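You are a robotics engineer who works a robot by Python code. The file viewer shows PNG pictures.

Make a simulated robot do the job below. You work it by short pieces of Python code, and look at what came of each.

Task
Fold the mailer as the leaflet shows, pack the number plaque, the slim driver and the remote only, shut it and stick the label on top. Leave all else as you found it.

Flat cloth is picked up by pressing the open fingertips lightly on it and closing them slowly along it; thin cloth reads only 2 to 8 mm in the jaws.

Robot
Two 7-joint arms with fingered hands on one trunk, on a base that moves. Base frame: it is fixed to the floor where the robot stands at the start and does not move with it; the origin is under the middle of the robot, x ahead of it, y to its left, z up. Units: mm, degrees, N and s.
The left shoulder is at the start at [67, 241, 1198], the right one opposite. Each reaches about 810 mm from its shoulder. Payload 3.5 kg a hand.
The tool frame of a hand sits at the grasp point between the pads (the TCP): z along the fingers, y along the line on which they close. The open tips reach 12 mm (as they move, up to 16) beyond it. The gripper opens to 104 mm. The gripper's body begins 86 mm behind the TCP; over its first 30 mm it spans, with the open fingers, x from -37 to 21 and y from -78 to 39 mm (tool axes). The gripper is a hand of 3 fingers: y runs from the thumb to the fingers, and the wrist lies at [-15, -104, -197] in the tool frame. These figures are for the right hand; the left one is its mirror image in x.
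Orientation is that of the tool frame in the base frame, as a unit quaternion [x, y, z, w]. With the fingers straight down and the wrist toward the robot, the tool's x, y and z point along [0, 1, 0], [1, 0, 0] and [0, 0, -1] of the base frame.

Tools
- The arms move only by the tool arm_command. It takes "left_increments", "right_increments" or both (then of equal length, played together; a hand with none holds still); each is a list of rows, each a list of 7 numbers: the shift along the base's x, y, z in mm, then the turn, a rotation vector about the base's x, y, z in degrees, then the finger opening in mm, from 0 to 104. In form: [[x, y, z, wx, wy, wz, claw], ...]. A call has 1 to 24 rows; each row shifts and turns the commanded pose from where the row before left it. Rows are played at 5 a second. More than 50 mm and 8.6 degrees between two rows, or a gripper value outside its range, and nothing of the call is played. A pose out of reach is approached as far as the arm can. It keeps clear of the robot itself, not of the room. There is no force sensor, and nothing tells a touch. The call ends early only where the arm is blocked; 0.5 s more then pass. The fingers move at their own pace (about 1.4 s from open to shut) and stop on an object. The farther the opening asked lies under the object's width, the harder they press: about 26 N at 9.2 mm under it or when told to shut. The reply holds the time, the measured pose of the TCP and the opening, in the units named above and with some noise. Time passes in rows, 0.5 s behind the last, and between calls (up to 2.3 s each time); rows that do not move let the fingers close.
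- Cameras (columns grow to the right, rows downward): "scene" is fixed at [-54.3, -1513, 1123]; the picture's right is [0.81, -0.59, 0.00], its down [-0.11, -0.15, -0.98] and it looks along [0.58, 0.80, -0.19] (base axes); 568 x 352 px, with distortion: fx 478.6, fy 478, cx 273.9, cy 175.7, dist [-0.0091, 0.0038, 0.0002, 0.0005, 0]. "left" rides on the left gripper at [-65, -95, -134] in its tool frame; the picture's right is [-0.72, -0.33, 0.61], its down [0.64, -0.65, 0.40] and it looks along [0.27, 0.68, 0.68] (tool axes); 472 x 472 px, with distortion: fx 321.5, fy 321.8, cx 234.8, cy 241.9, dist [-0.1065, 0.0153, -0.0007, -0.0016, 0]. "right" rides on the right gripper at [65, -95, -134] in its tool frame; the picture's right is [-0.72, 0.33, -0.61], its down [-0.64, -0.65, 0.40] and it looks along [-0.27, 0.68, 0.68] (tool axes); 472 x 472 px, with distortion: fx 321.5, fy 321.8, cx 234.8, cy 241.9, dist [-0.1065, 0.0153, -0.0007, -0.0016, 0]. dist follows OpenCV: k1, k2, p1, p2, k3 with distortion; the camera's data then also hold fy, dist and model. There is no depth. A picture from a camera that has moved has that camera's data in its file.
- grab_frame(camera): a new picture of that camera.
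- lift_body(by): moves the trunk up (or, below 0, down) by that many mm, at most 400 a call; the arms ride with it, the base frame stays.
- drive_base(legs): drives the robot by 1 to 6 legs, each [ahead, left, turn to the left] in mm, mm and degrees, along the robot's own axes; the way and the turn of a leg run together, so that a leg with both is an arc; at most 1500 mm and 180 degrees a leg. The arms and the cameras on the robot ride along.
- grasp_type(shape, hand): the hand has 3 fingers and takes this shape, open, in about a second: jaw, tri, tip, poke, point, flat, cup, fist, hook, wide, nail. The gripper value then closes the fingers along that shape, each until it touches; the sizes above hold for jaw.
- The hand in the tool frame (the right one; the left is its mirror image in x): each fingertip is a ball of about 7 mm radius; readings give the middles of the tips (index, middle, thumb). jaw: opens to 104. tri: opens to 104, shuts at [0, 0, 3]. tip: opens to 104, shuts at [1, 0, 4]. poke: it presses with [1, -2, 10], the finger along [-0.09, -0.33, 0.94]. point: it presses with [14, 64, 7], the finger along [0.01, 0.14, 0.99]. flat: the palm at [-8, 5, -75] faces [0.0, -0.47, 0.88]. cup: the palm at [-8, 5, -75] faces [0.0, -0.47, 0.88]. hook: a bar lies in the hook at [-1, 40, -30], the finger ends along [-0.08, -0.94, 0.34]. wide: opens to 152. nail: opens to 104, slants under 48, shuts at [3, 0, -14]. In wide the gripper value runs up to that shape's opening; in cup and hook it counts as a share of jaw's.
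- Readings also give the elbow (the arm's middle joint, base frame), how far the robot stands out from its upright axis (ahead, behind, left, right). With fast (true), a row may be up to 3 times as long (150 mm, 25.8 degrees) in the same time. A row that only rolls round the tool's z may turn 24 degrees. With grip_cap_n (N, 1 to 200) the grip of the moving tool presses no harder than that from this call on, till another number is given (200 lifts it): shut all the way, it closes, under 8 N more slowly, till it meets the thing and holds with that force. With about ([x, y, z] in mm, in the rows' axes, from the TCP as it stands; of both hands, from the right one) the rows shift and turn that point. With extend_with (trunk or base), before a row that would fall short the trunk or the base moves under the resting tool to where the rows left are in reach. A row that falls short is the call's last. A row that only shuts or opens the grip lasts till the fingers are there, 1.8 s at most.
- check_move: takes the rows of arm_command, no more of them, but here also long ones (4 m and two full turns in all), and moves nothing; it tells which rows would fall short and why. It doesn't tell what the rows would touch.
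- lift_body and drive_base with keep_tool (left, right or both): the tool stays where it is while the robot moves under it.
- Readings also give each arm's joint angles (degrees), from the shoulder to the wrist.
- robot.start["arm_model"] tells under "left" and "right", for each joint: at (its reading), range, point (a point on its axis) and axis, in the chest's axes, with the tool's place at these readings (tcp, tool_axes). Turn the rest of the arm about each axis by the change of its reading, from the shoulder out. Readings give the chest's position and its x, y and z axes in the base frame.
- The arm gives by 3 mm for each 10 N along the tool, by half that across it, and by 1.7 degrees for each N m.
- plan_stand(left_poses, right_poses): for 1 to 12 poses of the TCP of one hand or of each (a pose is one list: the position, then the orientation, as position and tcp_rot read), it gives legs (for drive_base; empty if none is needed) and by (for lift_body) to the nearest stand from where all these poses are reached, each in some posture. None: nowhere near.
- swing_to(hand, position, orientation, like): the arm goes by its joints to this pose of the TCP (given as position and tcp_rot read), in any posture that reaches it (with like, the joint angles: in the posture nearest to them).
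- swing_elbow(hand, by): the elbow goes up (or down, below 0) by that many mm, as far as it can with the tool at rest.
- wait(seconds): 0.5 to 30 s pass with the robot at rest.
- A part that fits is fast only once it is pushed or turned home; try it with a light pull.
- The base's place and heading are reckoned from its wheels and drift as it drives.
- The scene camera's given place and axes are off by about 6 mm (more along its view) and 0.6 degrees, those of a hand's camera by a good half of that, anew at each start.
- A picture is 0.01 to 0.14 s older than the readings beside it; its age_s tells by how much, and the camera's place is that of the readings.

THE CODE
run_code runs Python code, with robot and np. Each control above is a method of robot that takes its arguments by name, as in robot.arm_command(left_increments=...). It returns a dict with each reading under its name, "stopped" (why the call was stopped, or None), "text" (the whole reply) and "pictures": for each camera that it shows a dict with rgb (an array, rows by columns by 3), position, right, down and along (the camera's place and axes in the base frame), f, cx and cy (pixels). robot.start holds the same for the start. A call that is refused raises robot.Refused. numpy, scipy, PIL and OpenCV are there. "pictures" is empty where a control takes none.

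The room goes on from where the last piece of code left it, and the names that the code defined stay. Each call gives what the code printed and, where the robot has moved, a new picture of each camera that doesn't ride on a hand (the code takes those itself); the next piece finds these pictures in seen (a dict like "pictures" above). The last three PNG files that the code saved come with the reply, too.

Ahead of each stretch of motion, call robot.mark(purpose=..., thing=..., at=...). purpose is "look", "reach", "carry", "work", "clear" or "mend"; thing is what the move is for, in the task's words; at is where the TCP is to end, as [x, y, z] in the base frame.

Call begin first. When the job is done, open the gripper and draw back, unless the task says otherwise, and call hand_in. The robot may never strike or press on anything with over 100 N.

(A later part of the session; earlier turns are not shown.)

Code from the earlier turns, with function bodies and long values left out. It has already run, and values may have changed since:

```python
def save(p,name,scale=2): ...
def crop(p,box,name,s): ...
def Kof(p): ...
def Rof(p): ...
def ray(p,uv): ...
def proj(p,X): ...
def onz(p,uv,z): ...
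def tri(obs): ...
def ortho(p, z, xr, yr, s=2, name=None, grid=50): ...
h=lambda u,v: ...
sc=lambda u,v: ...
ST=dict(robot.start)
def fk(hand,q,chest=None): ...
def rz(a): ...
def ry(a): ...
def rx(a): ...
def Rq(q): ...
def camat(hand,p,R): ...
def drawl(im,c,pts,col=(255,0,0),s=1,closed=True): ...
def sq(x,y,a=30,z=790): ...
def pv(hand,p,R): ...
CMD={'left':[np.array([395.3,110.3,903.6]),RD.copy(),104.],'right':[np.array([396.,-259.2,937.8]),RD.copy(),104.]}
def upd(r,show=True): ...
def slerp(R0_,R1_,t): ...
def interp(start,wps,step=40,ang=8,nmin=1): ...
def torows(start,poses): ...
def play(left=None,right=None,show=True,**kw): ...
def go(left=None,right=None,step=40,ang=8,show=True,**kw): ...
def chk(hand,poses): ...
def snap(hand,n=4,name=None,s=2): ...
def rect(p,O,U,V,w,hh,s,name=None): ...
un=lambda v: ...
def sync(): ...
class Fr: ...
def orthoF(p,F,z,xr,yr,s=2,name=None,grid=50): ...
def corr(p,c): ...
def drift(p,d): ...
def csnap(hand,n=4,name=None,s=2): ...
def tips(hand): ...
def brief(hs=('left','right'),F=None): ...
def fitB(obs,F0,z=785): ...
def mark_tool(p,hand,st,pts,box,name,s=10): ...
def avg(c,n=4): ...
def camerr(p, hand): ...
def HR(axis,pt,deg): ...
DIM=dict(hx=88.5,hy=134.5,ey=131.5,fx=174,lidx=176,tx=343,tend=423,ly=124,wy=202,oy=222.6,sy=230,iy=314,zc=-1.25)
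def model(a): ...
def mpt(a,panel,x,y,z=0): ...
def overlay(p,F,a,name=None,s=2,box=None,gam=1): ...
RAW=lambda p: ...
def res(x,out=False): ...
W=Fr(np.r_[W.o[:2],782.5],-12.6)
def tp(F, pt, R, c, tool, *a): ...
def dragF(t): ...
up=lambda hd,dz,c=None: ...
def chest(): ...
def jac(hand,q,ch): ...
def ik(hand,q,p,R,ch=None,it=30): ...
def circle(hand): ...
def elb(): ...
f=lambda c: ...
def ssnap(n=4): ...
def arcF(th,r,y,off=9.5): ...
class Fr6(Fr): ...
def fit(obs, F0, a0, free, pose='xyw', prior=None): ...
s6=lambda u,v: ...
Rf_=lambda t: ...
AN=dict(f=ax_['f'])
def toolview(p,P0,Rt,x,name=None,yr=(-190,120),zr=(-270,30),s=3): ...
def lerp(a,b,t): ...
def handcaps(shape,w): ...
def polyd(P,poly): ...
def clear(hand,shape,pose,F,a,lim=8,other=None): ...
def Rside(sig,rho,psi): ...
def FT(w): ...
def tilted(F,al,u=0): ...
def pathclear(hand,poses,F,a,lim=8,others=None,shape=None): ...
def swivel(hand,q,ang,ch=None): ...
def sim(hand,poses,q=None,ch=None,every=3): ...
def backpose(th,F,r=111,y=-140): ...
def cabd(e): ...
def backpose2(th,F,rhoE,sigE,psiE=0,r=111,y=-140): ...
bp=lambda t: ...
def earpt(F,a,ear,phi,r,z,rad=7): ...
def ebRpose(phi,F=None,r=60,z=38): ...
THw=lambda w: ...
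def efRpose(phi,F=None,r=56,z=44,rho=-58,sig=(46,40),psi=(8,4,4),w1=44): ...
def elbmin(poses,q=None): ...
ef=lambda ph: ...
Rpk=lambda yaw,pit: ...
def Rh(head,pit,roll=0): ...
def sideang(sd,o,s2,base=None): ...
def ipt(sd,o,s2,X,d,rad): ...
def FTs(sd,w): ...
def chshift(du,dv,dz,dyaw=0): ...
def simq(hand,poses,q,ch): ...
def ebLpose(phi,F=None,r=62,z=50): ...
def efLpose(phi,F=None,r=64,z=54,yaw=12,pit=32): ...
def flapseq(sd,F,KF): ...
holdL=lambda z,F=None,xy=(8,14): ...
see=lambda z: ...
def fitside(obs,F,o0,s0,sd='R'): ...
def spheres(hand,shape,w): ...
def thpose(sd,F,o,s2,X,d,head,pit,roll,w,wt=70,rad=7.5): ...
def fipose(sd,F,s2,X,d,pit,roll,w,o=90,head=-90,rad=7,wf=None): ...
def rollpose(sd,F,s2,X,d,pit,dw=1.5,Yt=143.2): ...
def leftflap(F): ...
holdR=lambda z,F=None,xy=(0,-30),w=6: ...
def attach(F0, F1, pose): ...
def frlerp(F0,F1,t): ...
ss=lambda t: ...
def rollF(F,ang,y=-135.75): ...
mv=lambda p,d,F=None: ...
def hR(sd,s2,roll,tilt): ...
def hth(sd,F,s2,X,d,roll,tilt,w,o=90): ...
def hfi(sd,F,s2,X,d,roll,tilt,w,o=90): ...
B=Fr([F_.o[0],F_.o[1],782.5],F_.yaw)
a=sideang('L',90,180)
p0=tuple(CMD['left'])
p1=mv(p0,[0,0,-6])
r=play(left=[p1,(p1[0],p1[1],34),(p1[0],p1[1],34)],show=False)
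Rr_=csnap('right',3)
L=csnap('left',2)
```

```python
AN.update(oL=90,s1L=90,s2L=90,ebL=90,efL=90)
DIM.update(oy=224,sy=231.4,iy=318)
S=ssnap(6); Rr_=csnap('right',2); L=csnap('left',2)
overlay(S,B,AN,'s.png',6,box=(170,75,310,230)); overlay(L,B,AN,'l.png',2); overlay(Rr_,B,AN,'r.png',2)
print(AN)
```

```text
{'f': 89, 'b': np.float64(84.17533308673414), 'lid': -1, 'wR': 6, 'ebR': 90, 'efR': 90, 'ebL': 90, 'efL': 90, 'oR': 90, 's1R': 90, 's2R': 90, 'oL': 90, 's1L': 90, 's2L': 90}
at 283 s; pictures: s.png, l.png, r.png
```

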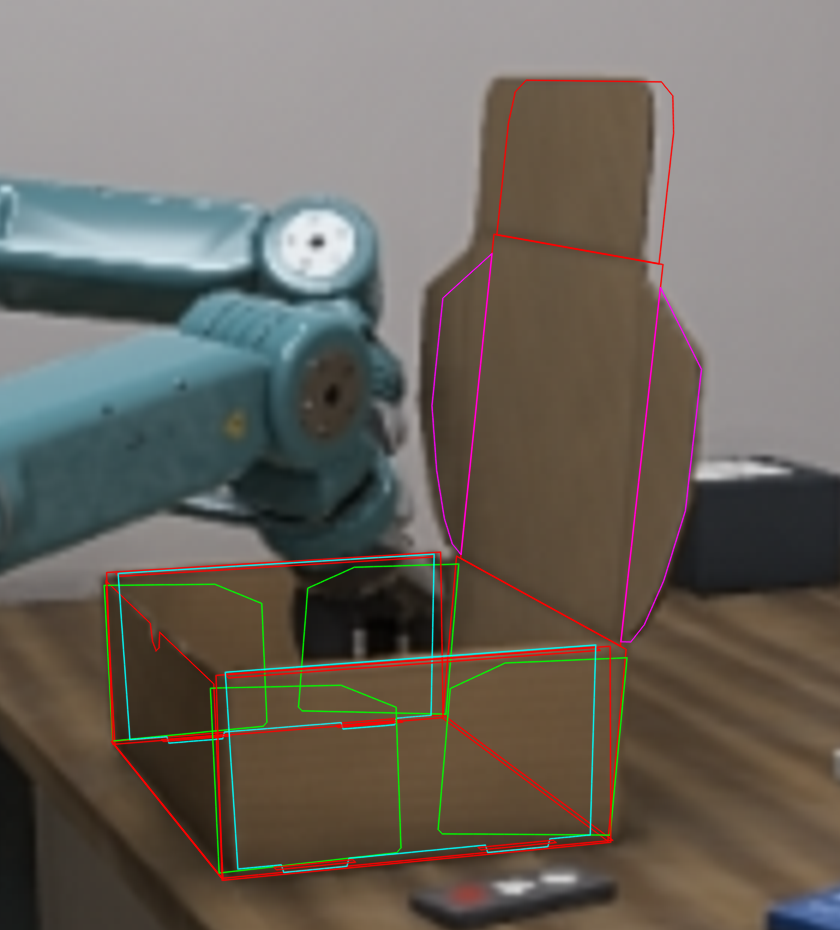

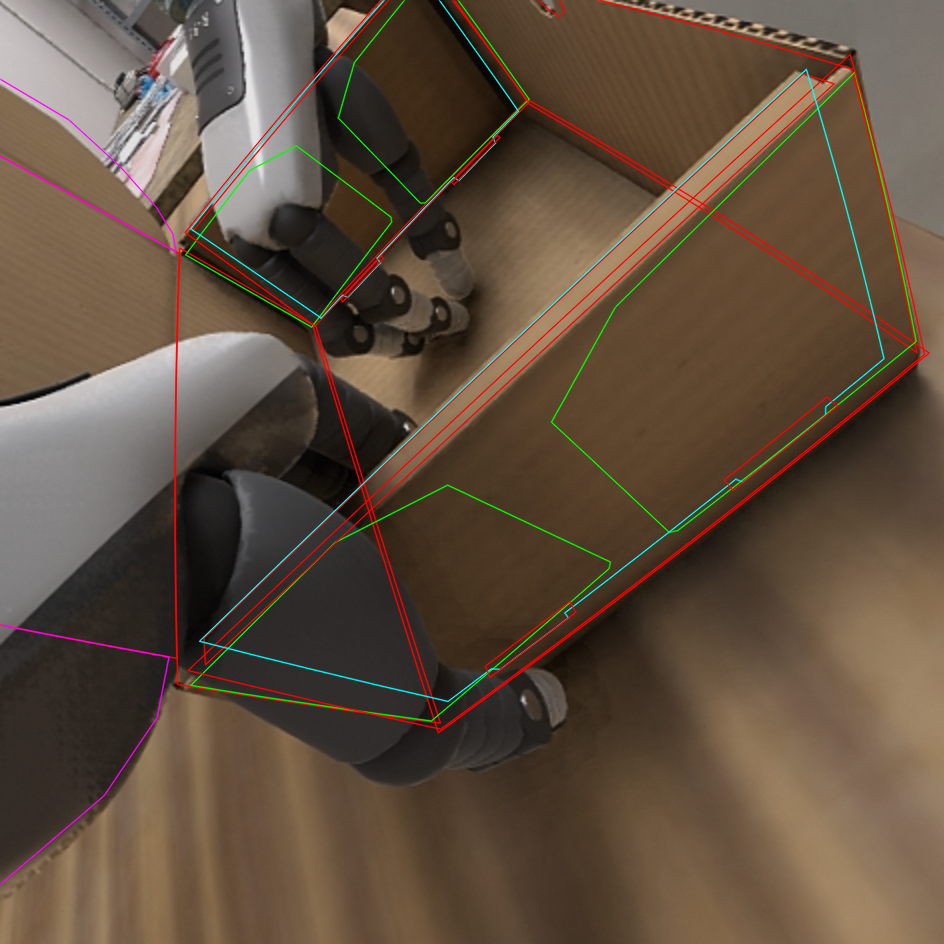

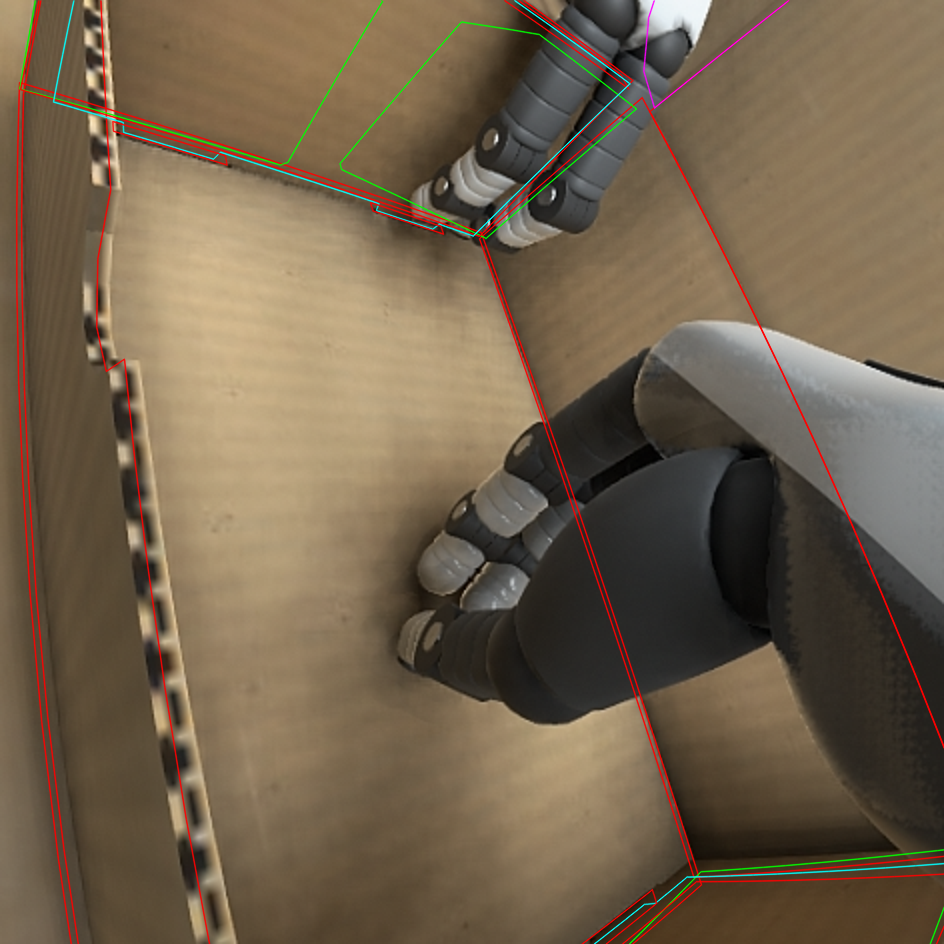

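```python
AN.update(b=85.5,lid=1)
def wingpose(sd,F,gam,a,b,psi,pit=82,w=52,lean=0):
    s=1 if sd=='L' else -1
    A={**AN,'w'+sd:gam,'lid':AN['lid']+lean}
    rad=6.4+8.5*abs(np.sin(np.radians(gam-psi)))
    return tp(F,mpt(A,'w'+sd,176+a,s*(124+b),-2.5-rad),Rh(s*psi,pit),w,FTs(sd,w)),A
KW=[(-8,112,68,0,0),(4,112,68,2,0),(16,112,67,8,2),(28,112,66,15,4),(40,112,64,22,5),(52,112,62,29,5),(64,112,60,36,4),(76,112,59,42,3),(88,112,58,48,1),(100,112,58,53,0)]
PW=[wingpose('L',B,g,a,b,psi,lean=ln) for g,a,b,psi,ln in KW]
o=('right','jaw',CMD['right'])
for p,A in PW: print(A['wL'],B.inv(p[0]).round(),clear('left','jaw',p,B,{**A,'wL':max(A['wL'],0)},8,o))
w0=tp(B,[34,140,112],Rh(-85,88),40,[0,0,0]); w1=tp(B,[55,222,185],Rh(-30,84),52,FTs('L',52)); w2=tp(B,[118,226,200],Rh(-3,82),52,FTs('L',52))
pre=interp(CMD['left'],[w0,w1,w2,PW[0][0]],40,8.5); print(len(pre))
pathclear('left',pre,B,AN,6)
q=sim('left',pre+[p for p,A in PW],every=3)
```

```text
-8 [ 87. 188. 196.] {}
4 [ 72. 189. 196.] {'ix2-wL': 0, 'mid2-wL': 1, 'ix1-wL': 5, 'mid1-wL': 6}
16 [ 56. 184. 197.] {'ix2-wL': 0, 'mid2-wL': 2, 'ix1-wL': 6}
28 [ 40. 176. 197.] {'ix2-wL': 0, 'mid2-wL': 4, 'ix1-wL': 6}
40 [ 29. 165. 196.] {'ix2-wL': 0, 'mid2-wL': 5, 'ix1-wL': 6}
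52 [ 23. 153. 196.] {'ix2-wL': 0, 'ix1-wL': 6, 'mid2-wL': 7}
64 [ 20. 139. 196.] {'ix2-wL': 0, 'ix1-wL': 6, 'mid2-wL': 8}
76 [ 19. 126. 197.] {'ix2-wL': 0, 'ix1-wL': 5, 'ix0-wL': 8}
88 [ 22. 113. 199.] {'ix2-wL': 0, 'ix1-wL': 5, 'ix0-wL': 7}
100 [ 25. 100. 200.] {'ix2-wL': 0, 'ix1-wL': 4, 'ix0-wL': 7}
15
  left 11 {'ix1-wL': 5, 'ix2-wL': 5}
  left 12 {'ix2-wL': 4, 'ix1-wL': 4}
l 2 e0.0 q [ 61   7 -42  61  70 -79 -56] sw 37 elb [ -75 -175  272] wr [ 170 -306  306]
l 5 e0.0 q [ 53  18 -38  85  59 -75 -26] sw 39 elb [-104 -119  247] wr [ 119 -265  334]
l 8 e0.0 q [ 48  24 -34 101  45 -78   2] sw 39 elb [-125  -89  237] wr [  72 -244  361]
l 11 e0.0 q [ 50  19 -35 102  27 -83  22] sw 36 elb [-115 -111  237] wr [  69 -272  375]
l 14 e0.0 q [ 55   7 -40  91   9 -88  38] sw 33 elb [ -92 -175  248] wr [  84 -351  376]
l 17 e0.0 q [ 52   6 -42  98   2 -97  46] sw 32 elb [-101 -184  236] wr [  51 -371  378]
l 20 e0.0 q [  52   -5  -48   93  -14 -113   63] sw 29 elb [-104 -242  237] wr [  23 -448  377]
l 23 e3.0 q [  53  -23  -40   73  -34 -115   72] sw 14 elb [-120 -329  262] wr [  43 -524  378]
l 24 e14.9 q [  58  -23  -43   64  -28 -115   81] sw 21 elb [-106 -330  282] wr [  58 -537  374]
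at 283 s; pictures: none, as the robot has not moved
```

```python
KW=[(-8,114,68,0,0),(4,114,68,0,0),(16,114,67,3,2),(28,114,66,6,4),(40,114,64,10,5),(52,114,62,13,5),(64,114,61,16,4),(76,114,60,19,3),(88,114,60,21,1),(100,114,60,23,0)]
PW=[wingpose('L',B,g,a,b,psi,np.interp(g,[0,100],[80,70]),lean=ln) for g,a,b,psi,ln in KW]
for p,A in PW[3:]: print(A['wL'],B.inv(p[0]).round(),clear('left','jaw',p,B,{**A,'wL':max(A['wL'],0)},6,o))
w1=tp(B,[55,222,185],Rh(-30,82),52,FTs('L',52)); w2=tp(B,[116,230,201],Rh(-3,80),52,FTs('L',52))
pre=interp(CMD['left'],[w0,w1,w2,PW[0][0]],40,8.5); pathclear('left',pre,B,AN,6)
e,E,Q=simq('left',pre+[p for p,A in PW],ST['left_joint angles'],chest()); print(e[:,1].round(),E.max().round(1),Q.min(0).round(),Q.max(0).round())
if E.max()<1:
    robot.mark(purpose='reach',thing='mailer left lid wing',at=list(map(float,PW[0][0][0])))
    r=play(left=pre[:7],show=False); elb()
    if W.inv(ST['left_elbow'])[1]<-95:
        r=play(left=pre[7:],show=False); elb(); brief(F=B)
        L=csnap('left',2); overlay(L,B,AN,'l.png',2)
```

```text
28 [ 40. 181. 196.] {'ix2-wL': 0, 'ix1-wL': 4}
40 [ 28. 173. 195.] {'ix2-wL': 0, 'ix1-wL': 4}
52 [ 20. 163. 194.] {'ix2-wL': 0, 'ix1-wL': 3}
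64 [ 15. 152. 194.] {'ix2-wL': 0, 'ix1-wL': 2}
76 [ 12. 140. 194.] {'ix2-wL': 0, 'ix1-wL': 1}
88 [ 12. 128. 195.] {'ix1-wL': 0, 'ix2-wL': 0}
100 [ 12. 114. 196.] {'ix1-wL': 0, 'ix2-wL': 0}
[-199. -185. -175. -152. -133. -117. -104.  -94.  -86.  -82.  -95. -109. -124. -141. -158. -176. -176. -170. -172. -176. -187. -199. -212. -227. -241. -255.] 0.0 [  46.   -7.  -56.   48.  -26. -107.  -67.] [ 61.  25. -32. 107.  70. -74.  63.]
elbows W [-111.   -99.   244.1] [-196.2 -798.7  190.1]
elbows W [ -92.2 -164.4  252.3] [-196.2 -798.7  190.1]
left cmd [ 87.4 187.6 196.4] err [-1.  -0.6  1.2] w 50.3 tips [[119.8, 180.9, 198.9], [120.0, 197.9, 199.9], [52.4, 187.1, 189.6]] tool [[-6.1, 33.1, 4.4], [10.9, 33.5, 3.5], [0.1, -34.9, 2.1]]
right cmd [  3.4 -28.4   3. ] err [ 1.9  1.9 10.7] w 4.8 tips [[8.5, -15.3, 9.9], [20.6, -27.1, 10.2], [-1.4, -34.2, 10.4]] tool [[5.7, 10.2, 3.8], [-11.2, 10.4, 3.6], [-0.7, -10.2, 3.3]]
at 288 s; pictures: scene, l.png
```

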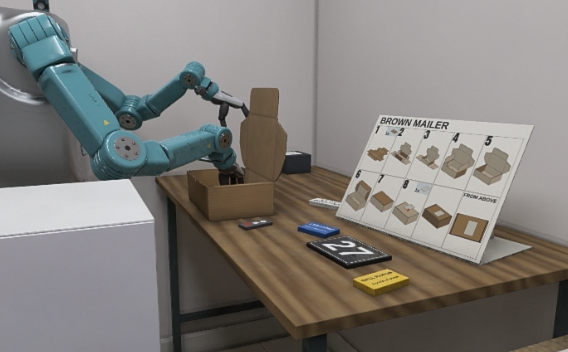

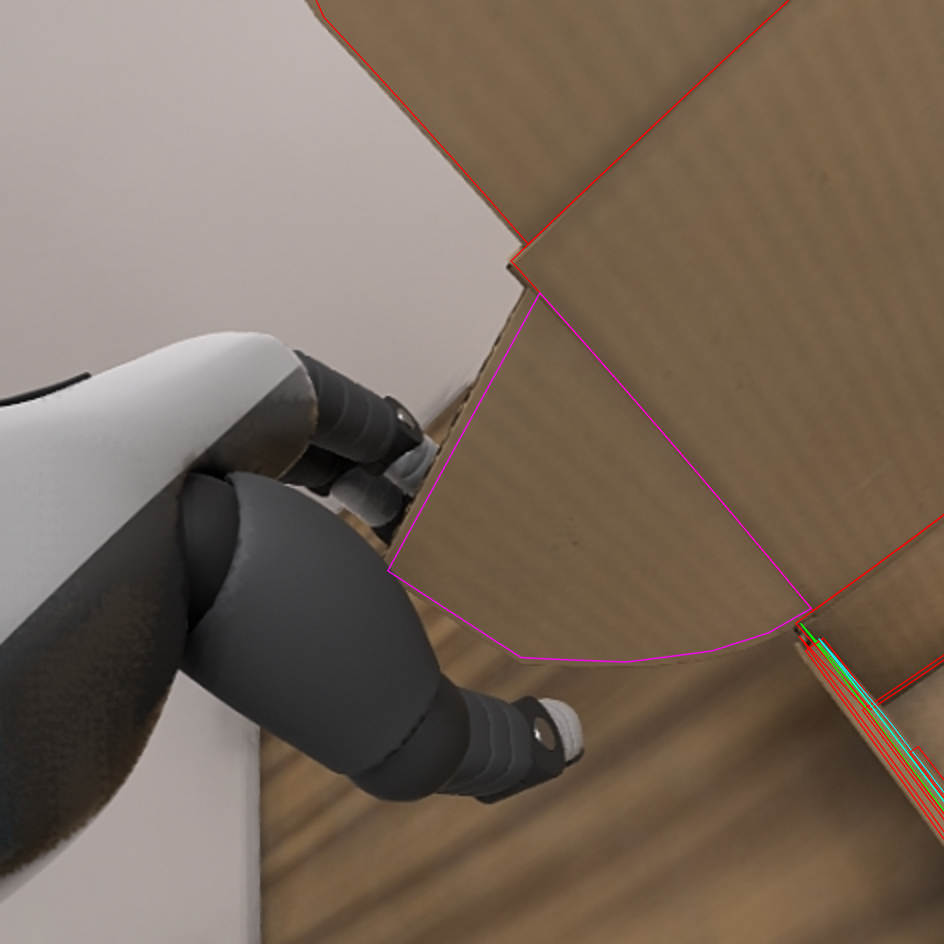

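```python
robot.mark(purpose='work',thing='mailer left lid wing',at=list(map(float,PW[-1][0][0])))
r=play(left=[p for p,A in PW[1:]],show=False); elb(); brief(F=B)
A=PW[-1][1]; L=csnap('left',2); overlay(L,B,A,'l.png',2); S=ssnap(3); overlay(S,B,A,'s.png',6,box=(170,75,310,230))
```

```text
elbows W [-102.7 -232.8  242.5] [-193.1 -795.9  191.8]
left cmd [ 11.9 114.4 195.5] err [0.6 6.4 0.6] w 54.5 tips [[47.1, 129.2, 203.2], [39.4, 144.9, 204.4], [-16.7, 107.6, 182.2]] tool [[-6.4, 35.3, 5.4], [11.1, 35.1, 3.7], [0.1, -34.9, 2.1]]
right cmd [  3.4 -28.4   3. ] err [ 2.3  0.7 11.1] w 6.8 tips [[10.0, -15.6, 9.8], [21.0, -28.3, 10.5], [-3.5, -40.4, 11.1]] tool [[5.6, 11.6, 4.2], [-11.2, 10.4, 3.6], [-2.4, -15.5, 3.1]]
at 290 s; pictures: scene, l.png, s.png
```

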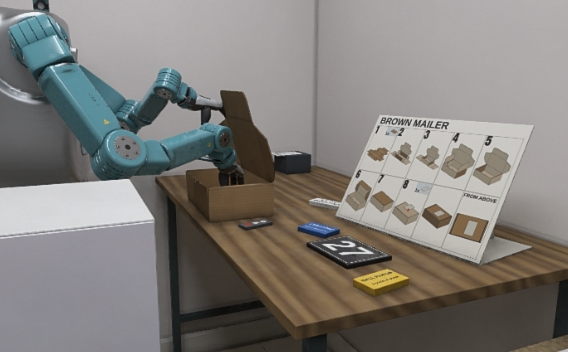

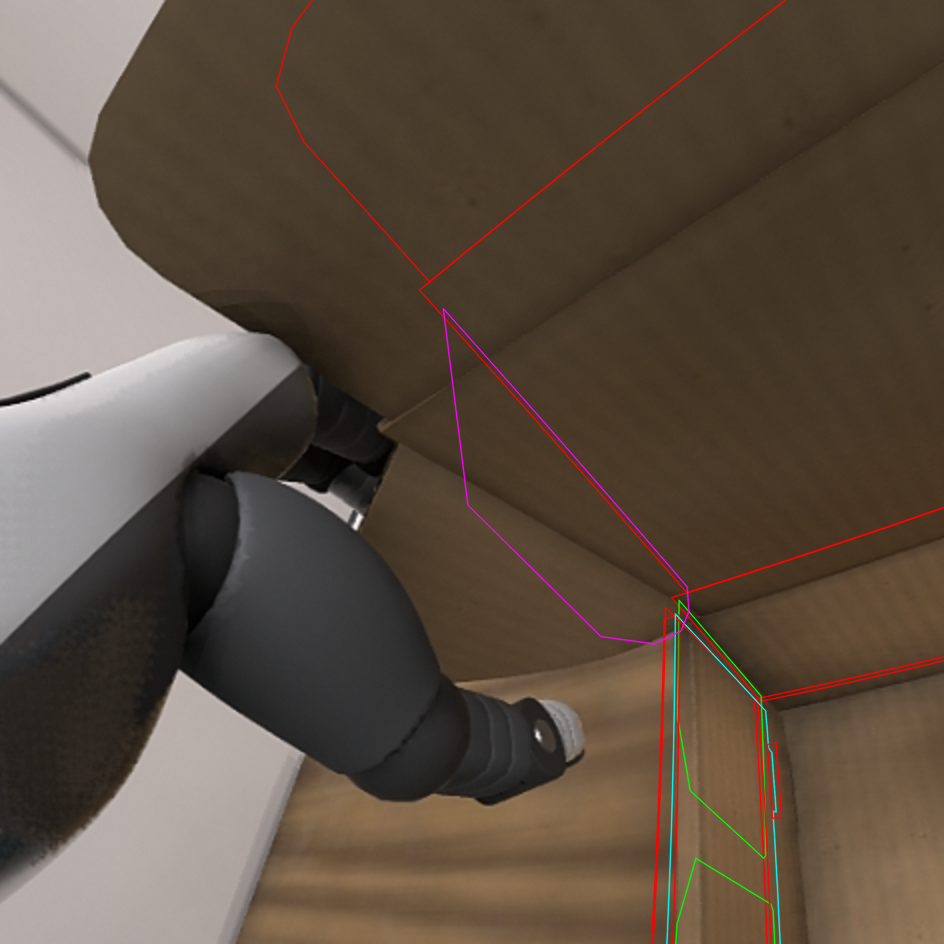

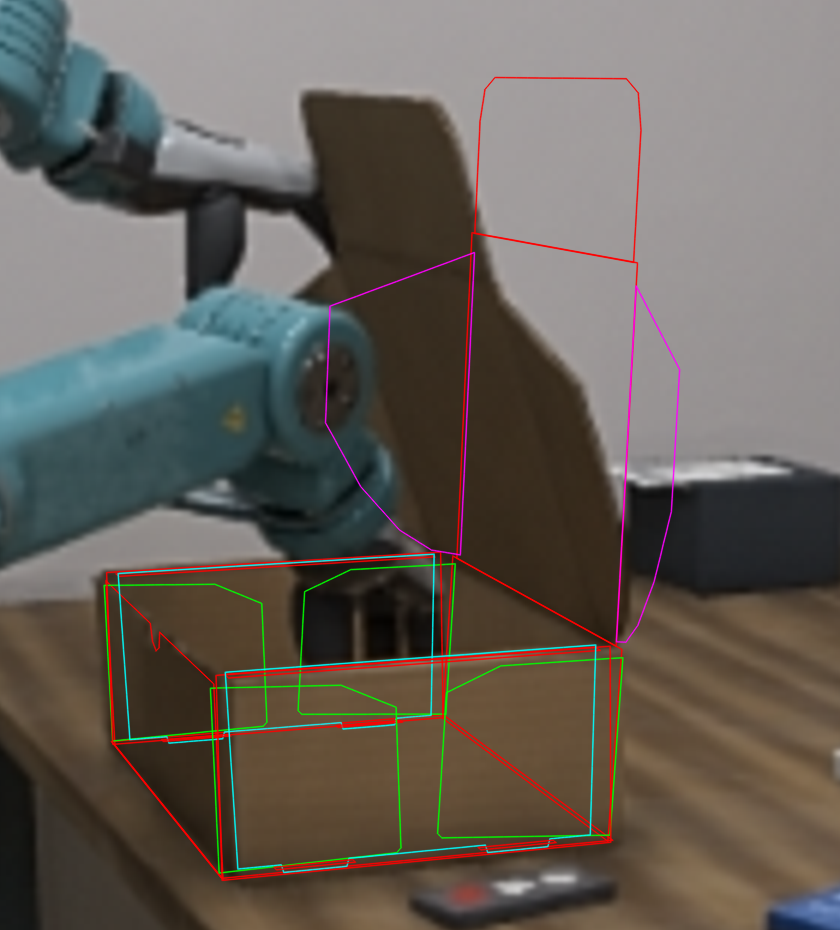

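```python
obs=[(L,'lid',(346,124),h(379,427)),(L,'lid',((346,124),(346,-124)),h(940,68)),(L,'wL',((339,124),(309,204)),h(362,530)),(L,'wL',((215,183),(248,204)),h(445,683)),(L,'wL',((192,160),(215,183)),h(560,672)),(L,'b',(176,124),h(692,618)),(L,'base',(87.3,126),h(778,712)),
     (S,'lid',(346,-124),(170+499/6,75+293/6)),(S,'base',(-89,-135.7,-2),(170+222/6,75+880/6)),(S,'base',(89,-135.7,-2),(170+622/6,75+842/6))]
F_,a_=fit(obs,B,dict(AN,lid=27,wL=30),['b','lid','wL'],pose='xyw')
robot.mark(purpose='mend',thing='mailer left lid wing',at=list(map(float,PW[0][0][0])))
r=play(left=[p for p,A in PW[-2::-1]][::2],show=False); elb(); brief(F=B)
L=csnap('left',2); overlay(L,F_,AN,'l.png',2); S=ssnap(3); overlay(S,F_,AN,'s.png',6,box=(170,75,310,230))
```

```text
W [ 112.5 -562.9    0. ] yaw -13.7 pitch 0.0 roll 0.0 {'b': 89.1, 'lid': 17.4, 'wL': 19.7} 
 res [-1.6  2.4  6.7  0.1  0.8 -1.6  1.9 -1.1  1.1 -0.3 -0.1 -2.1  0.4  1.2 -1.   0.4]
elbows W [ -80.7 -150.8  265.5] [-192.9 -796.1  188.1]
left cmd [ 87.4 187.6 196.4] err [-0.4  1.5  1.6] w 51.3 tips [[120.8, 182.9, 199.4], [119.9, 199.5, 199.1], [52.9, 189.3, 190.0]] tool [[-6.1, 33.6, 4.4], [10.5, 32.6, 4.5], [0.1, -34.9, 2.1]]
right cmd [  3.4 -28.4   3. ] err [ 1.  -2.4 10.3] w 4.7 tips [[7.1, -19.9, 9.1], [19.7, -31.3, 9.8], [-3.1, -37.4, 9.9]] tool [[5.8, 9.6, 4.2], [-11.2, 10.4, 3.6], [0.7, -10.0, 3.4]]
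at 291 s; pictures: scene, l.png, s.png
```

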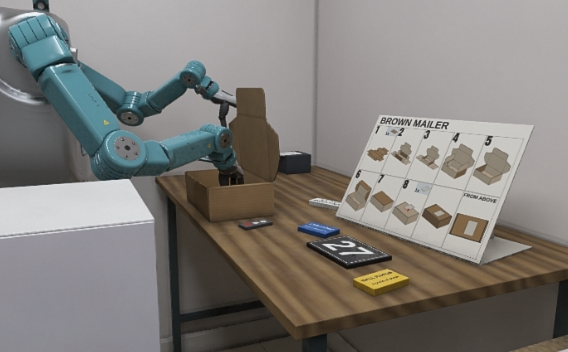

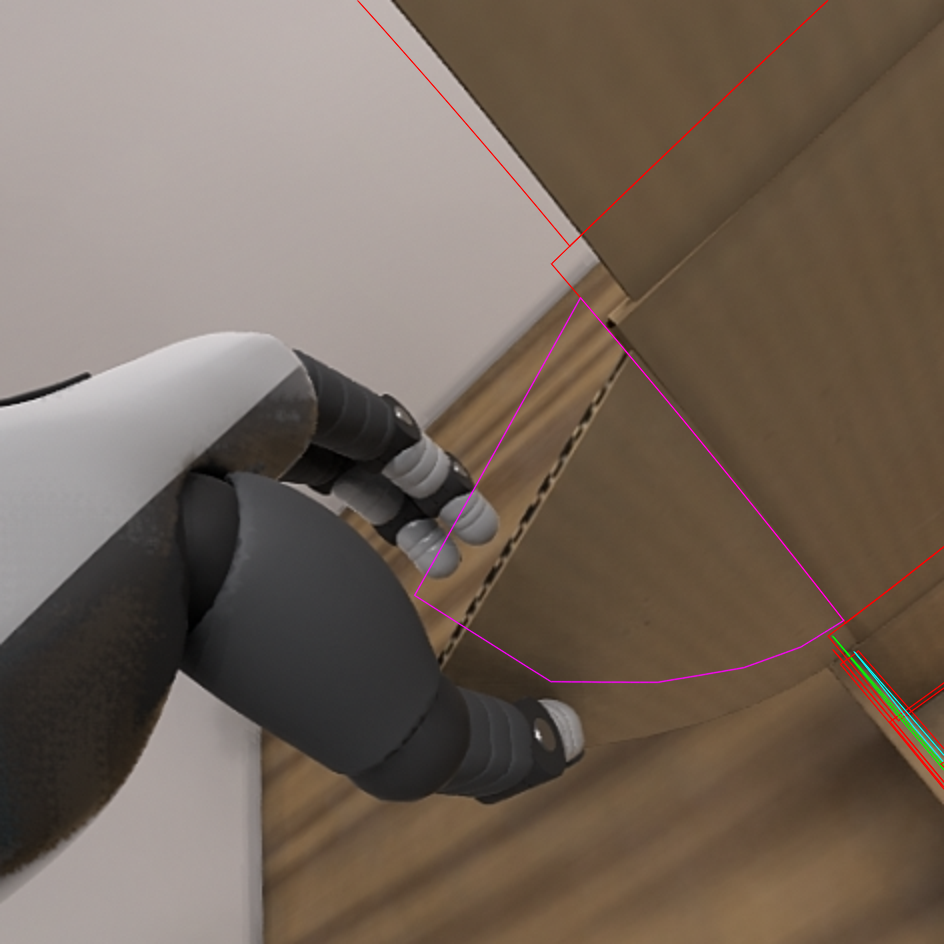

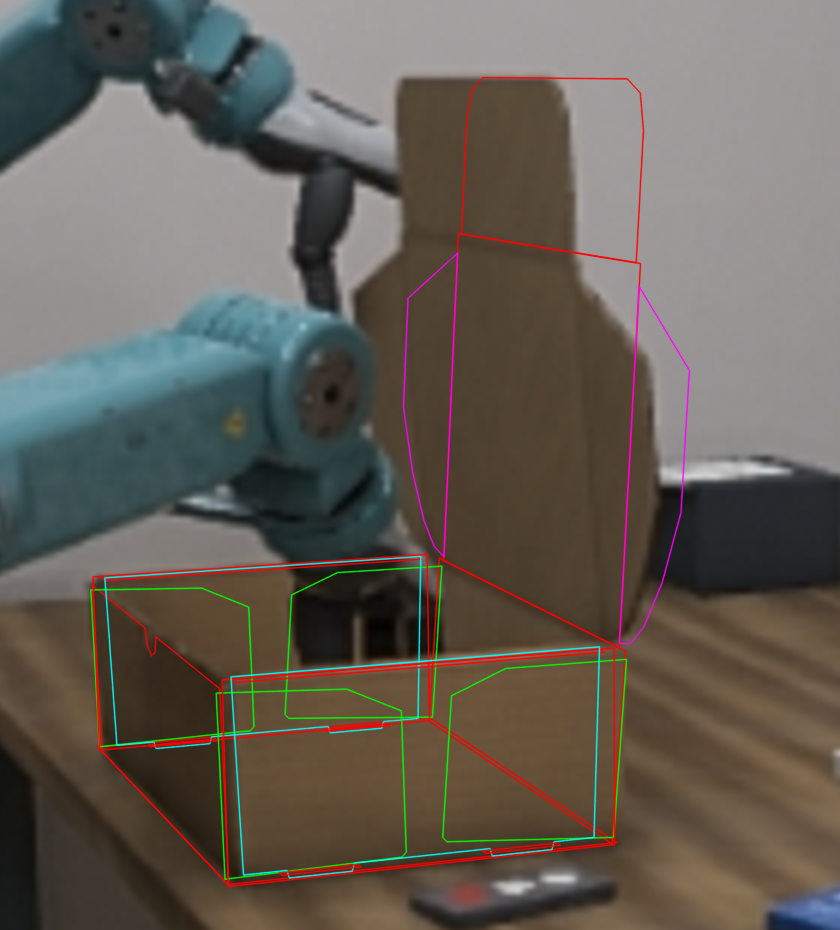

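```python
obs=[(L,'lid',(346,124),h(612,321)),(L,'lid',((346,124),(346,-124)),h(940,25)),(L,'wL',((339,124),(309,204)),h(450,660)),(L,'wL',((192,160),(215,183)),h(700,720)),(L,'b',(176,124),h(850,650)),(L,'sL',(83,224,-2.5),h(832,668)),
     (S,'lid',(346,-124),(170+580/6,75+262/6)),(S,'lid',(346,124),(170+401/6,75+232/6)),(S,'base',(-89,-135.7,-2),(170+228/6,75+882/6)),(S,'base',(89,-135.7,-2),(170+618/6,75+843/6)),(S,'f',(-174,131.5,-2.5),(170+93/6,75+580/6))]
F_,a_=fit(obs,F_,dict(AN,lid=6,wL=5),['b','lid','wL'],pose='xyw')
B=Fr([F_.o[0],F_.o[1],782.5],F_.yaw); AN.update(b=a_['b'],lid=a_['lid'],wL=a_['wL'])
def Rs(sd,sig,rho,psi):
    R=Rside(sig,rho,psi)
    return R if sd=='R' else np.diag([1,-1,1])@R@np.diag([-1,1,1])
def wingpose(sd,F,gam,a,b,R,w=52,lean=0):
    s=1 if sd=='L' else -1
    A={**AN,'w'+sd:gam,'lid':AN['lid']+lean}
    T=model(A)['w'+sd][0]; n=-T[:3,2]
    rad=6.4+8.5*abs(n@R[:,0])
    return tp(F,mpt(A,'w'+sd,176+a,s*(124+b),-2.5-rad),R,w,FTs(sd,w)),A
GL=[(-10,0),(4,0),(18,3),(32,6),(46,8),(60,7),(74,4),(88,0),(102,-4),(116,-8),(130,-11),(144,-13)]
for sig,rho,psi0,psi1 in ((35,0,-20,-10),(45,-20,-20,-10),(50,-30,-10,0),(45,-30,-30,-15)):
    PW=[wingpose('L',B,g,58,57,Rs('L',sig,rho,np.interp(g,[0,100],[psi0,psi1])),lean=ln) for g,ln in GL]
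    pre=interp(CMD['left'],[mv(PW[0][0],[8,22,25]),PW[0][0]],40,8.5)
    e,E,Q=simq('left',pre+[p for p,A in PW],ST['left_joint angles'],chest()); print((sig,rho,psi0),len(pre),e[:,1].round()[::2],E.max().round(1),Q.min(0).round(),Q.max(0).round())
    print('   ',[clear('left','jaw',p,B,{**A,'wL':max(A['wL'],0)},-1,('right','jaw',CMD['right'])) for p,A in PW])
```

```text
W [ 113.6 -561.8    0. ] yaw -13.1 pitch 0.0 roll 0.0 {'b': 90.5, 'lid': 4.3, 'wL': 2.9} 
 res [-0.6  3.6  1.4 -0.1  0.2  2.6 -3.7  0.9 -1.  -1.4  0.1 -1.2  0.   0.3  0.7  0.2 -0.1 -1.5  0.5]
(35, 0, -20) 8 [-142. -128. -122. -125. -141. -126. -118. -121. -134. -160.] 0.0 [ 18.   7. -45.  95.  15. -82.  49.] [ 55.  17. -25. 113.  23. -51.  71.]
    [{}, {}, {}, {}, {}, {}, {}, {}, {}, {}, {}, {}]
(45, -20, -20) 6 [-133. -105.  -87. -104.  -88.  -80.  -83.  -97. -126.] 0.0 [ 23.  14. -44.  97.  16. -79.  48.] [ 54.  25. -31. 111.  31. -43.  53.]
    [{}, {}, {}, {}, {}, {}, {}, {}, {}, {}, {}, {}]
(50, -30, -10) 6 [-127.  -89.  -61.  -75.  -59.  -51.  -56.  -73. -101.] 0.0 [ 32.  17. -45.  91.  19. -77.  19.] [ 54.  32. -35. 103.  60. -38.  44.]
    [{}, {}, {}, {}, {}, {}, {}, {}, {}, {}, {}, {'mid1-wL': -2, 'mid2-wL': -2}]
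(45, -30, -30) 6 [-132. -103.  -88. -107.  -87.  -71.  -68.  -76. -105.] 0.0 [ 23.  16. -46.  97.  12. -79.  49.] [ 53.  28. -34. 111.  23. -36.  59.]
    [{'ix0-wL': -2}, {'ix0-wL': -4}, {}, {}, {}, {}, {}, {}, {}, {}, {}, {}]
at 291 s; pictures: none, as the robot has not moved
```

```python
PW=[wingpose('L',B,g,58,57,Rs('L',35,0,np.interp(g,[0,100],[-20,-10])),lean=ln) for g,ln in GL]
pre=interp(CMD['left'],[mv(PW[0][0],[10,20,25]),PW[0][0]],40,8.5); pathclear('left',pre,B,AN,5)
robot.mark(purpose='work',thing='mailer left lid wing',at=list(map(float,PW[-1][0][0])))
r=play(left=pre+[p for p,A in PW[1:6]],show=False); elb(); brief(F=B)
A=PW[5][1]; L=csnap('left',2); overlay(L,B,A,'l.png',2); S=ssnap(3); overlay(S,B,A,'s.png',6,box=(170,75,310,230))
```

```text
left 0 {'th2-wL': 3}
elbows W [-244.2 -119.2  152.3] [-193.1 -795.7  189.2]
left cmd [  0.3 155.  138.1] err [-0.1  0.5  2.2] w 53.3 tips [[36.5, 157.8, 142.9], [30.7, 167.3, 129.8], [-33.2, 145.2, 138.8]] tool [[-5.9, 35.8, 4.1], [11.0, 32.4, 2.9], [0.1, -34.9, 2.1]]
right cmd [  5.6 -22.4   3. ] err [2.8 2.5 9.1] w 6.4 tips [[12.8, -8.2, 8.5], [23.7, -21.1, 8.6], [0.7, -27.7, 9.4]] tool [[5.7, 11.1, 3.7], [-11.2, 10.4, 3.6], [-0.5, -11.0, 2.6]]
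at 295 s; pictures: scene, l.png, s.png
```

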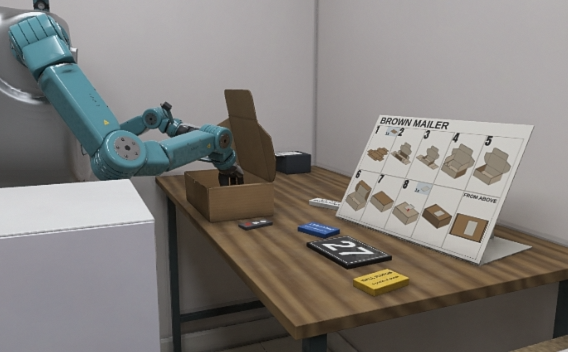

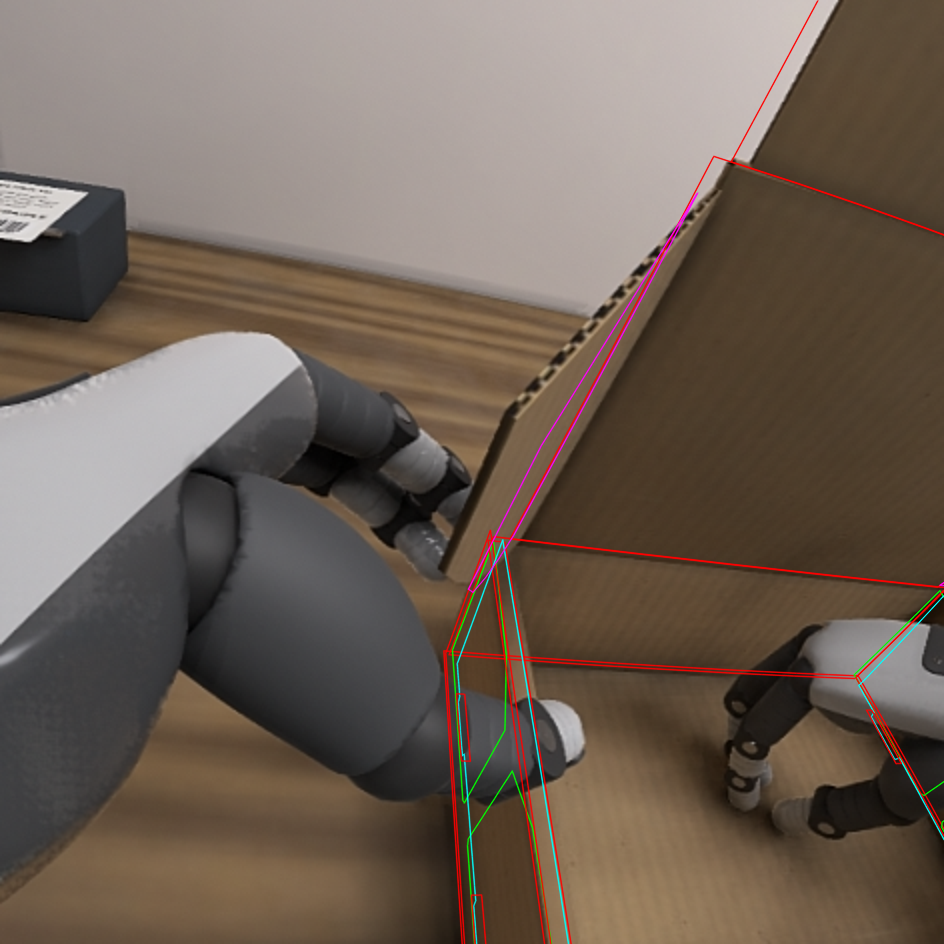

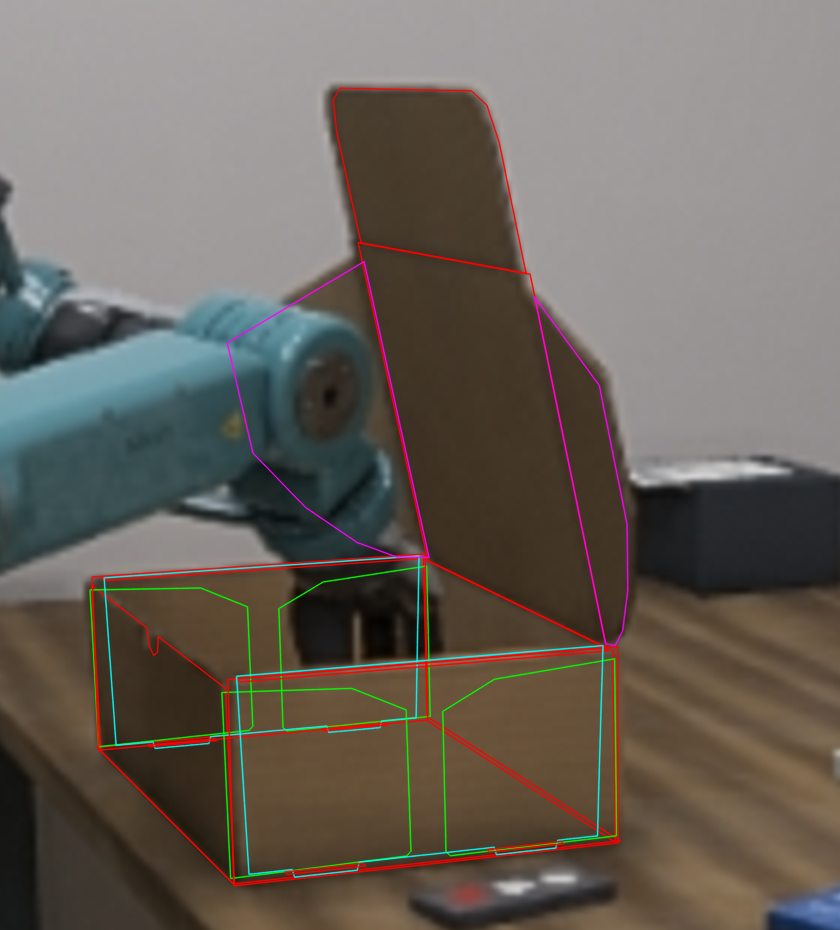

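```python
r=play(left=[p for p,A in PW[6:]]+[PW[-1][0]],show=False); elb(); brief(F=B)
A=PW[-1][1]; L=csnap('left',2); overlay(L,B,A,'l.png',2); S=ssnap(3); overlay(S,B,A,'s.png',6,box=(170,75,310,230))
```

```text
elbows W [-190.6 -148.2  168. ] [-190.7 -794.5  191.2]
left cmd [ 21.8  79.6 153.7] err [0.6 1.1 1.4] w 51.3 tips [[54.3, 79.4, 159.1], [54.7, 90.8, 144.2], [-11.6, 73.0, 153.7]] tool [[-7.1, 31.2, 3.4], [11.5, 33.5, 2.8], [0.1, -34.9, 2.1]]
right cmd [  5.6 -22.4   3. ] err [2.4 1.4 9.7] w 6.8 tips [[11.9, -10.2, 9.1], [23.2, -22.3, 9.2], [-0.7, -29.3, 10.1]] tool [[5.4, 10.2, 3.6], [-11.2, 10.4, 3.6], [-0.2, -12.0, 2.5]]
at 296 s; pictures: scene, l.png, s.png
```

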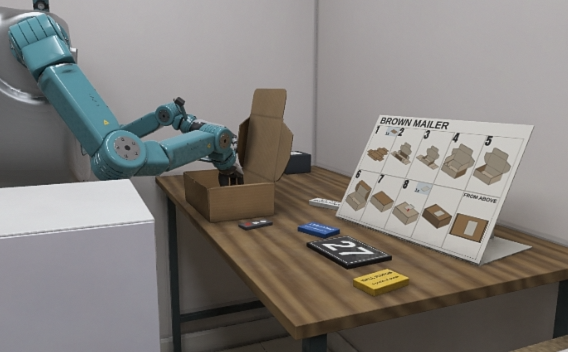

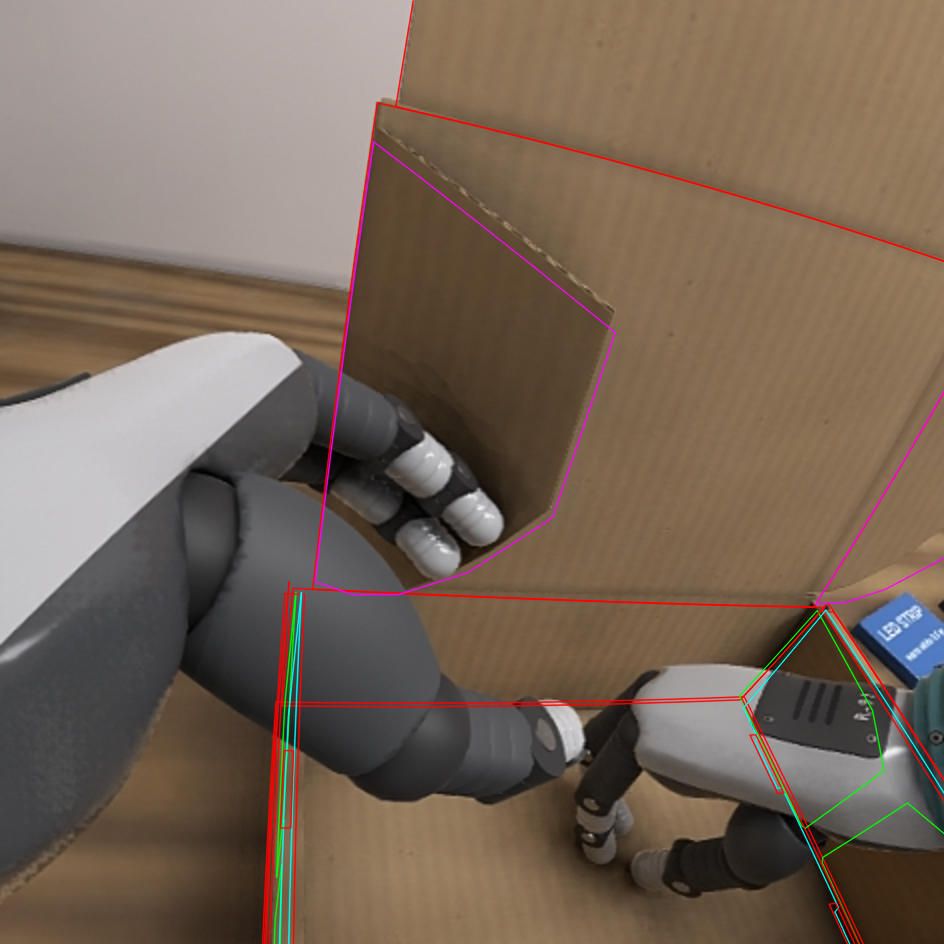

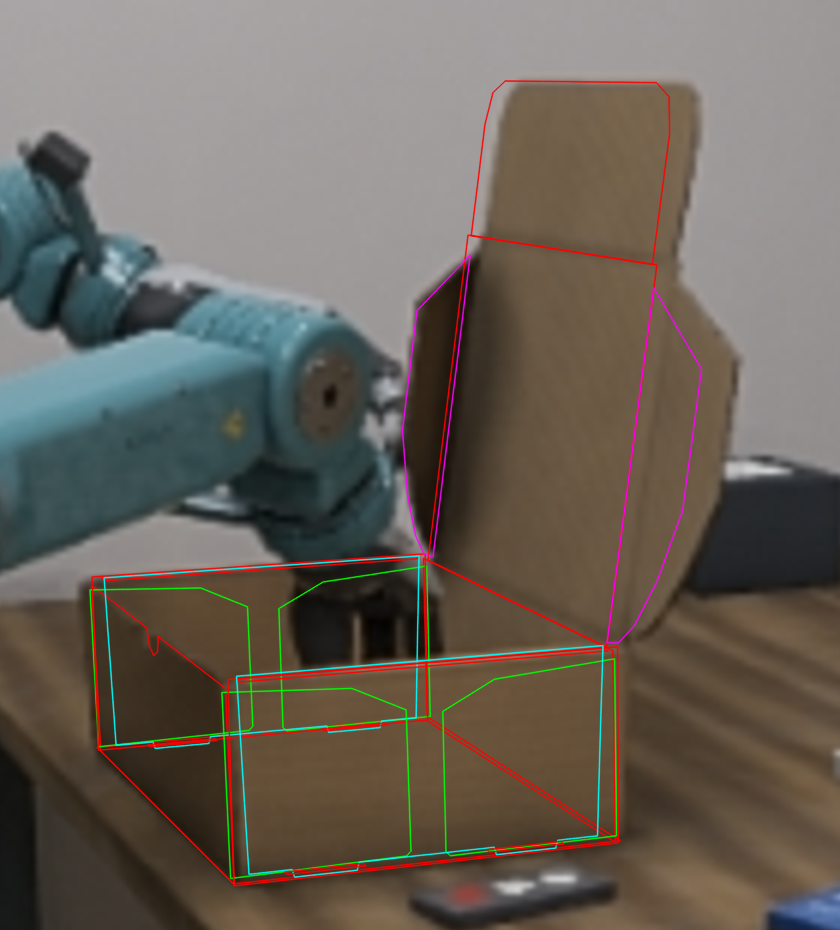

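```python
obs=[(L,'lid',(346,124),h(380,100)),(L,'lid',((346,124),(346,-124)),h(940,261)),(L,'wL',(309,204,-1.2),h(612,313)),(L,'wL',(248,204,-2.5),h(552,508)),(L,'b',(176,-124),h(812,597)),
     (S,'lid',(346,-124),(170+678/6,75+264/6)),(S,'lid',(346,124),(170+485/6,75+238/6))]
F_,a_=fit(obs,B,dict(A,b=86),['b','lid','wL'],pose='')
wp=lambda g,ln:wingpose('L',B,g,58,57,Rs('L',35,0,-10),lean=ln)[0]
r=play(left=[wp(148,-16),wp(148,-16),wp(130,-14),wp(112,-11),wp(95,-8),wp(78,-6),wp(66,-6)],show=False); elb()
L=csnap('left',2); A=dict(AN,wL=95,b=87,lid=0); overlay(L,B,A,'l.png',2); S=ssnap(3); overlay(S,B,A,'s.png',6,box=(170,75,310,230))
```

```text
W [ 113.6 -561.8    0. ] yaw -13.1 pitch 0.0 roll 0.0 {'b': 88.7, 'lid': -8.0, 'wL': 145.8} 
 res [-2.1  0.2  1.  -0.   0.  -1.4 -0.9 -0.7  2.8 -1.9 -0.2 -1.5 -0.9]
elbows W [-212.   -78.3  177.3] [-192.1 -796.4  190.8]
at 298 s; pictures: scene, l.png, s.png
```

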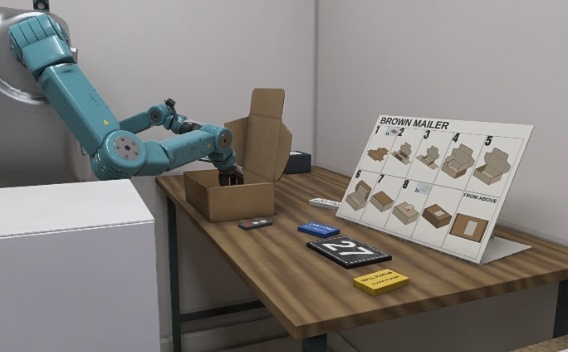

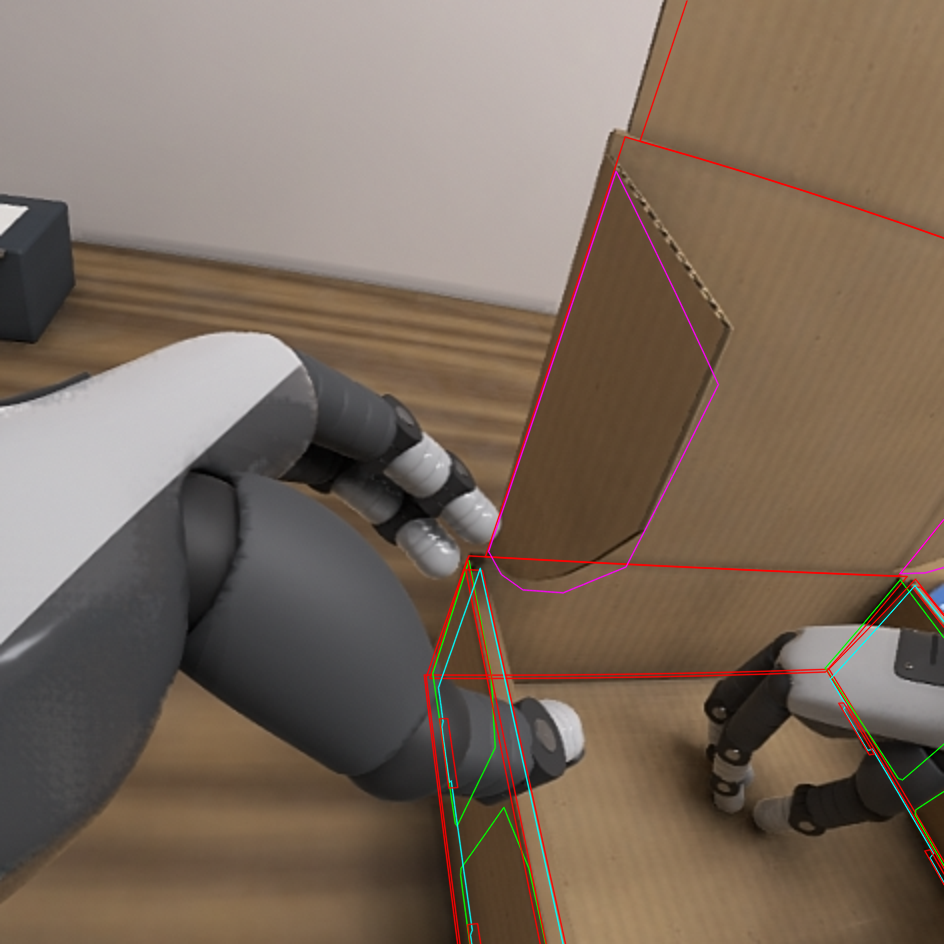

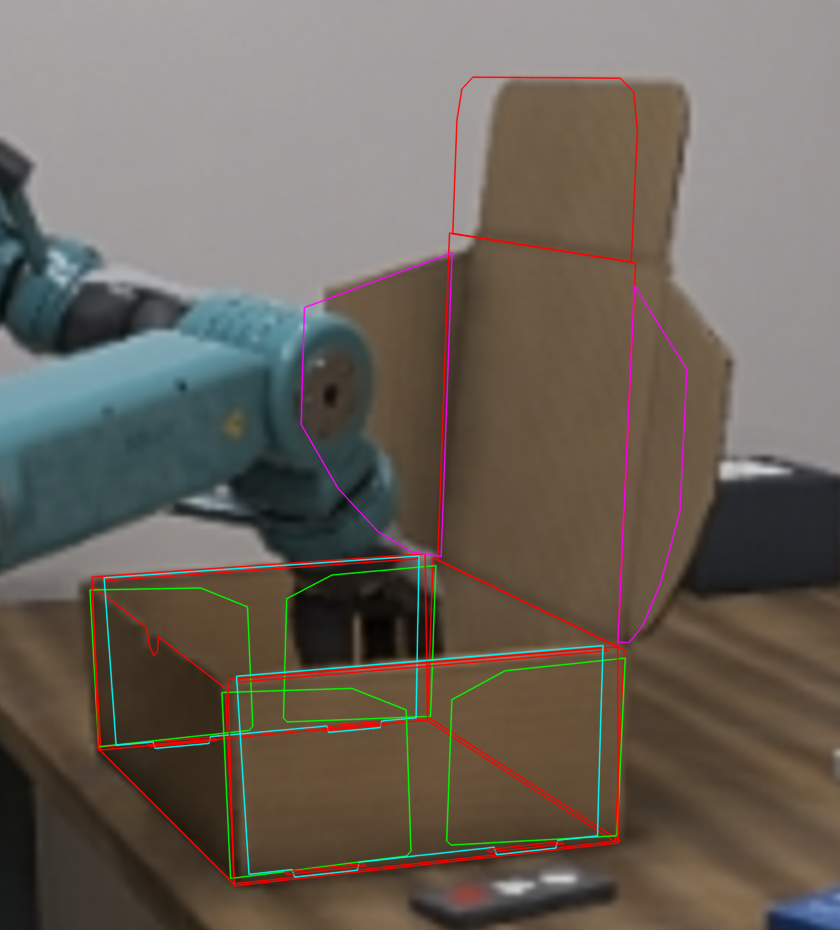

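```python
AN['wL']=98; AN['b']=87; AN['lid']=-6; AN['f']=88
print(AN)
import inspect
```

```text
{'f': 88, 'b': 87, 'lid': -6, 'wR': 6, 'ebR': 90, 'efR': 90, 'ebL': 90, 'efL': 90, 'oR': 90, 's1R': 90, 's2R': 90, 'oL': 90, 's1L': 90, 's2L': 90, 'wL': 98}
at 298 s; pictures: none, as the robot has not moved
```

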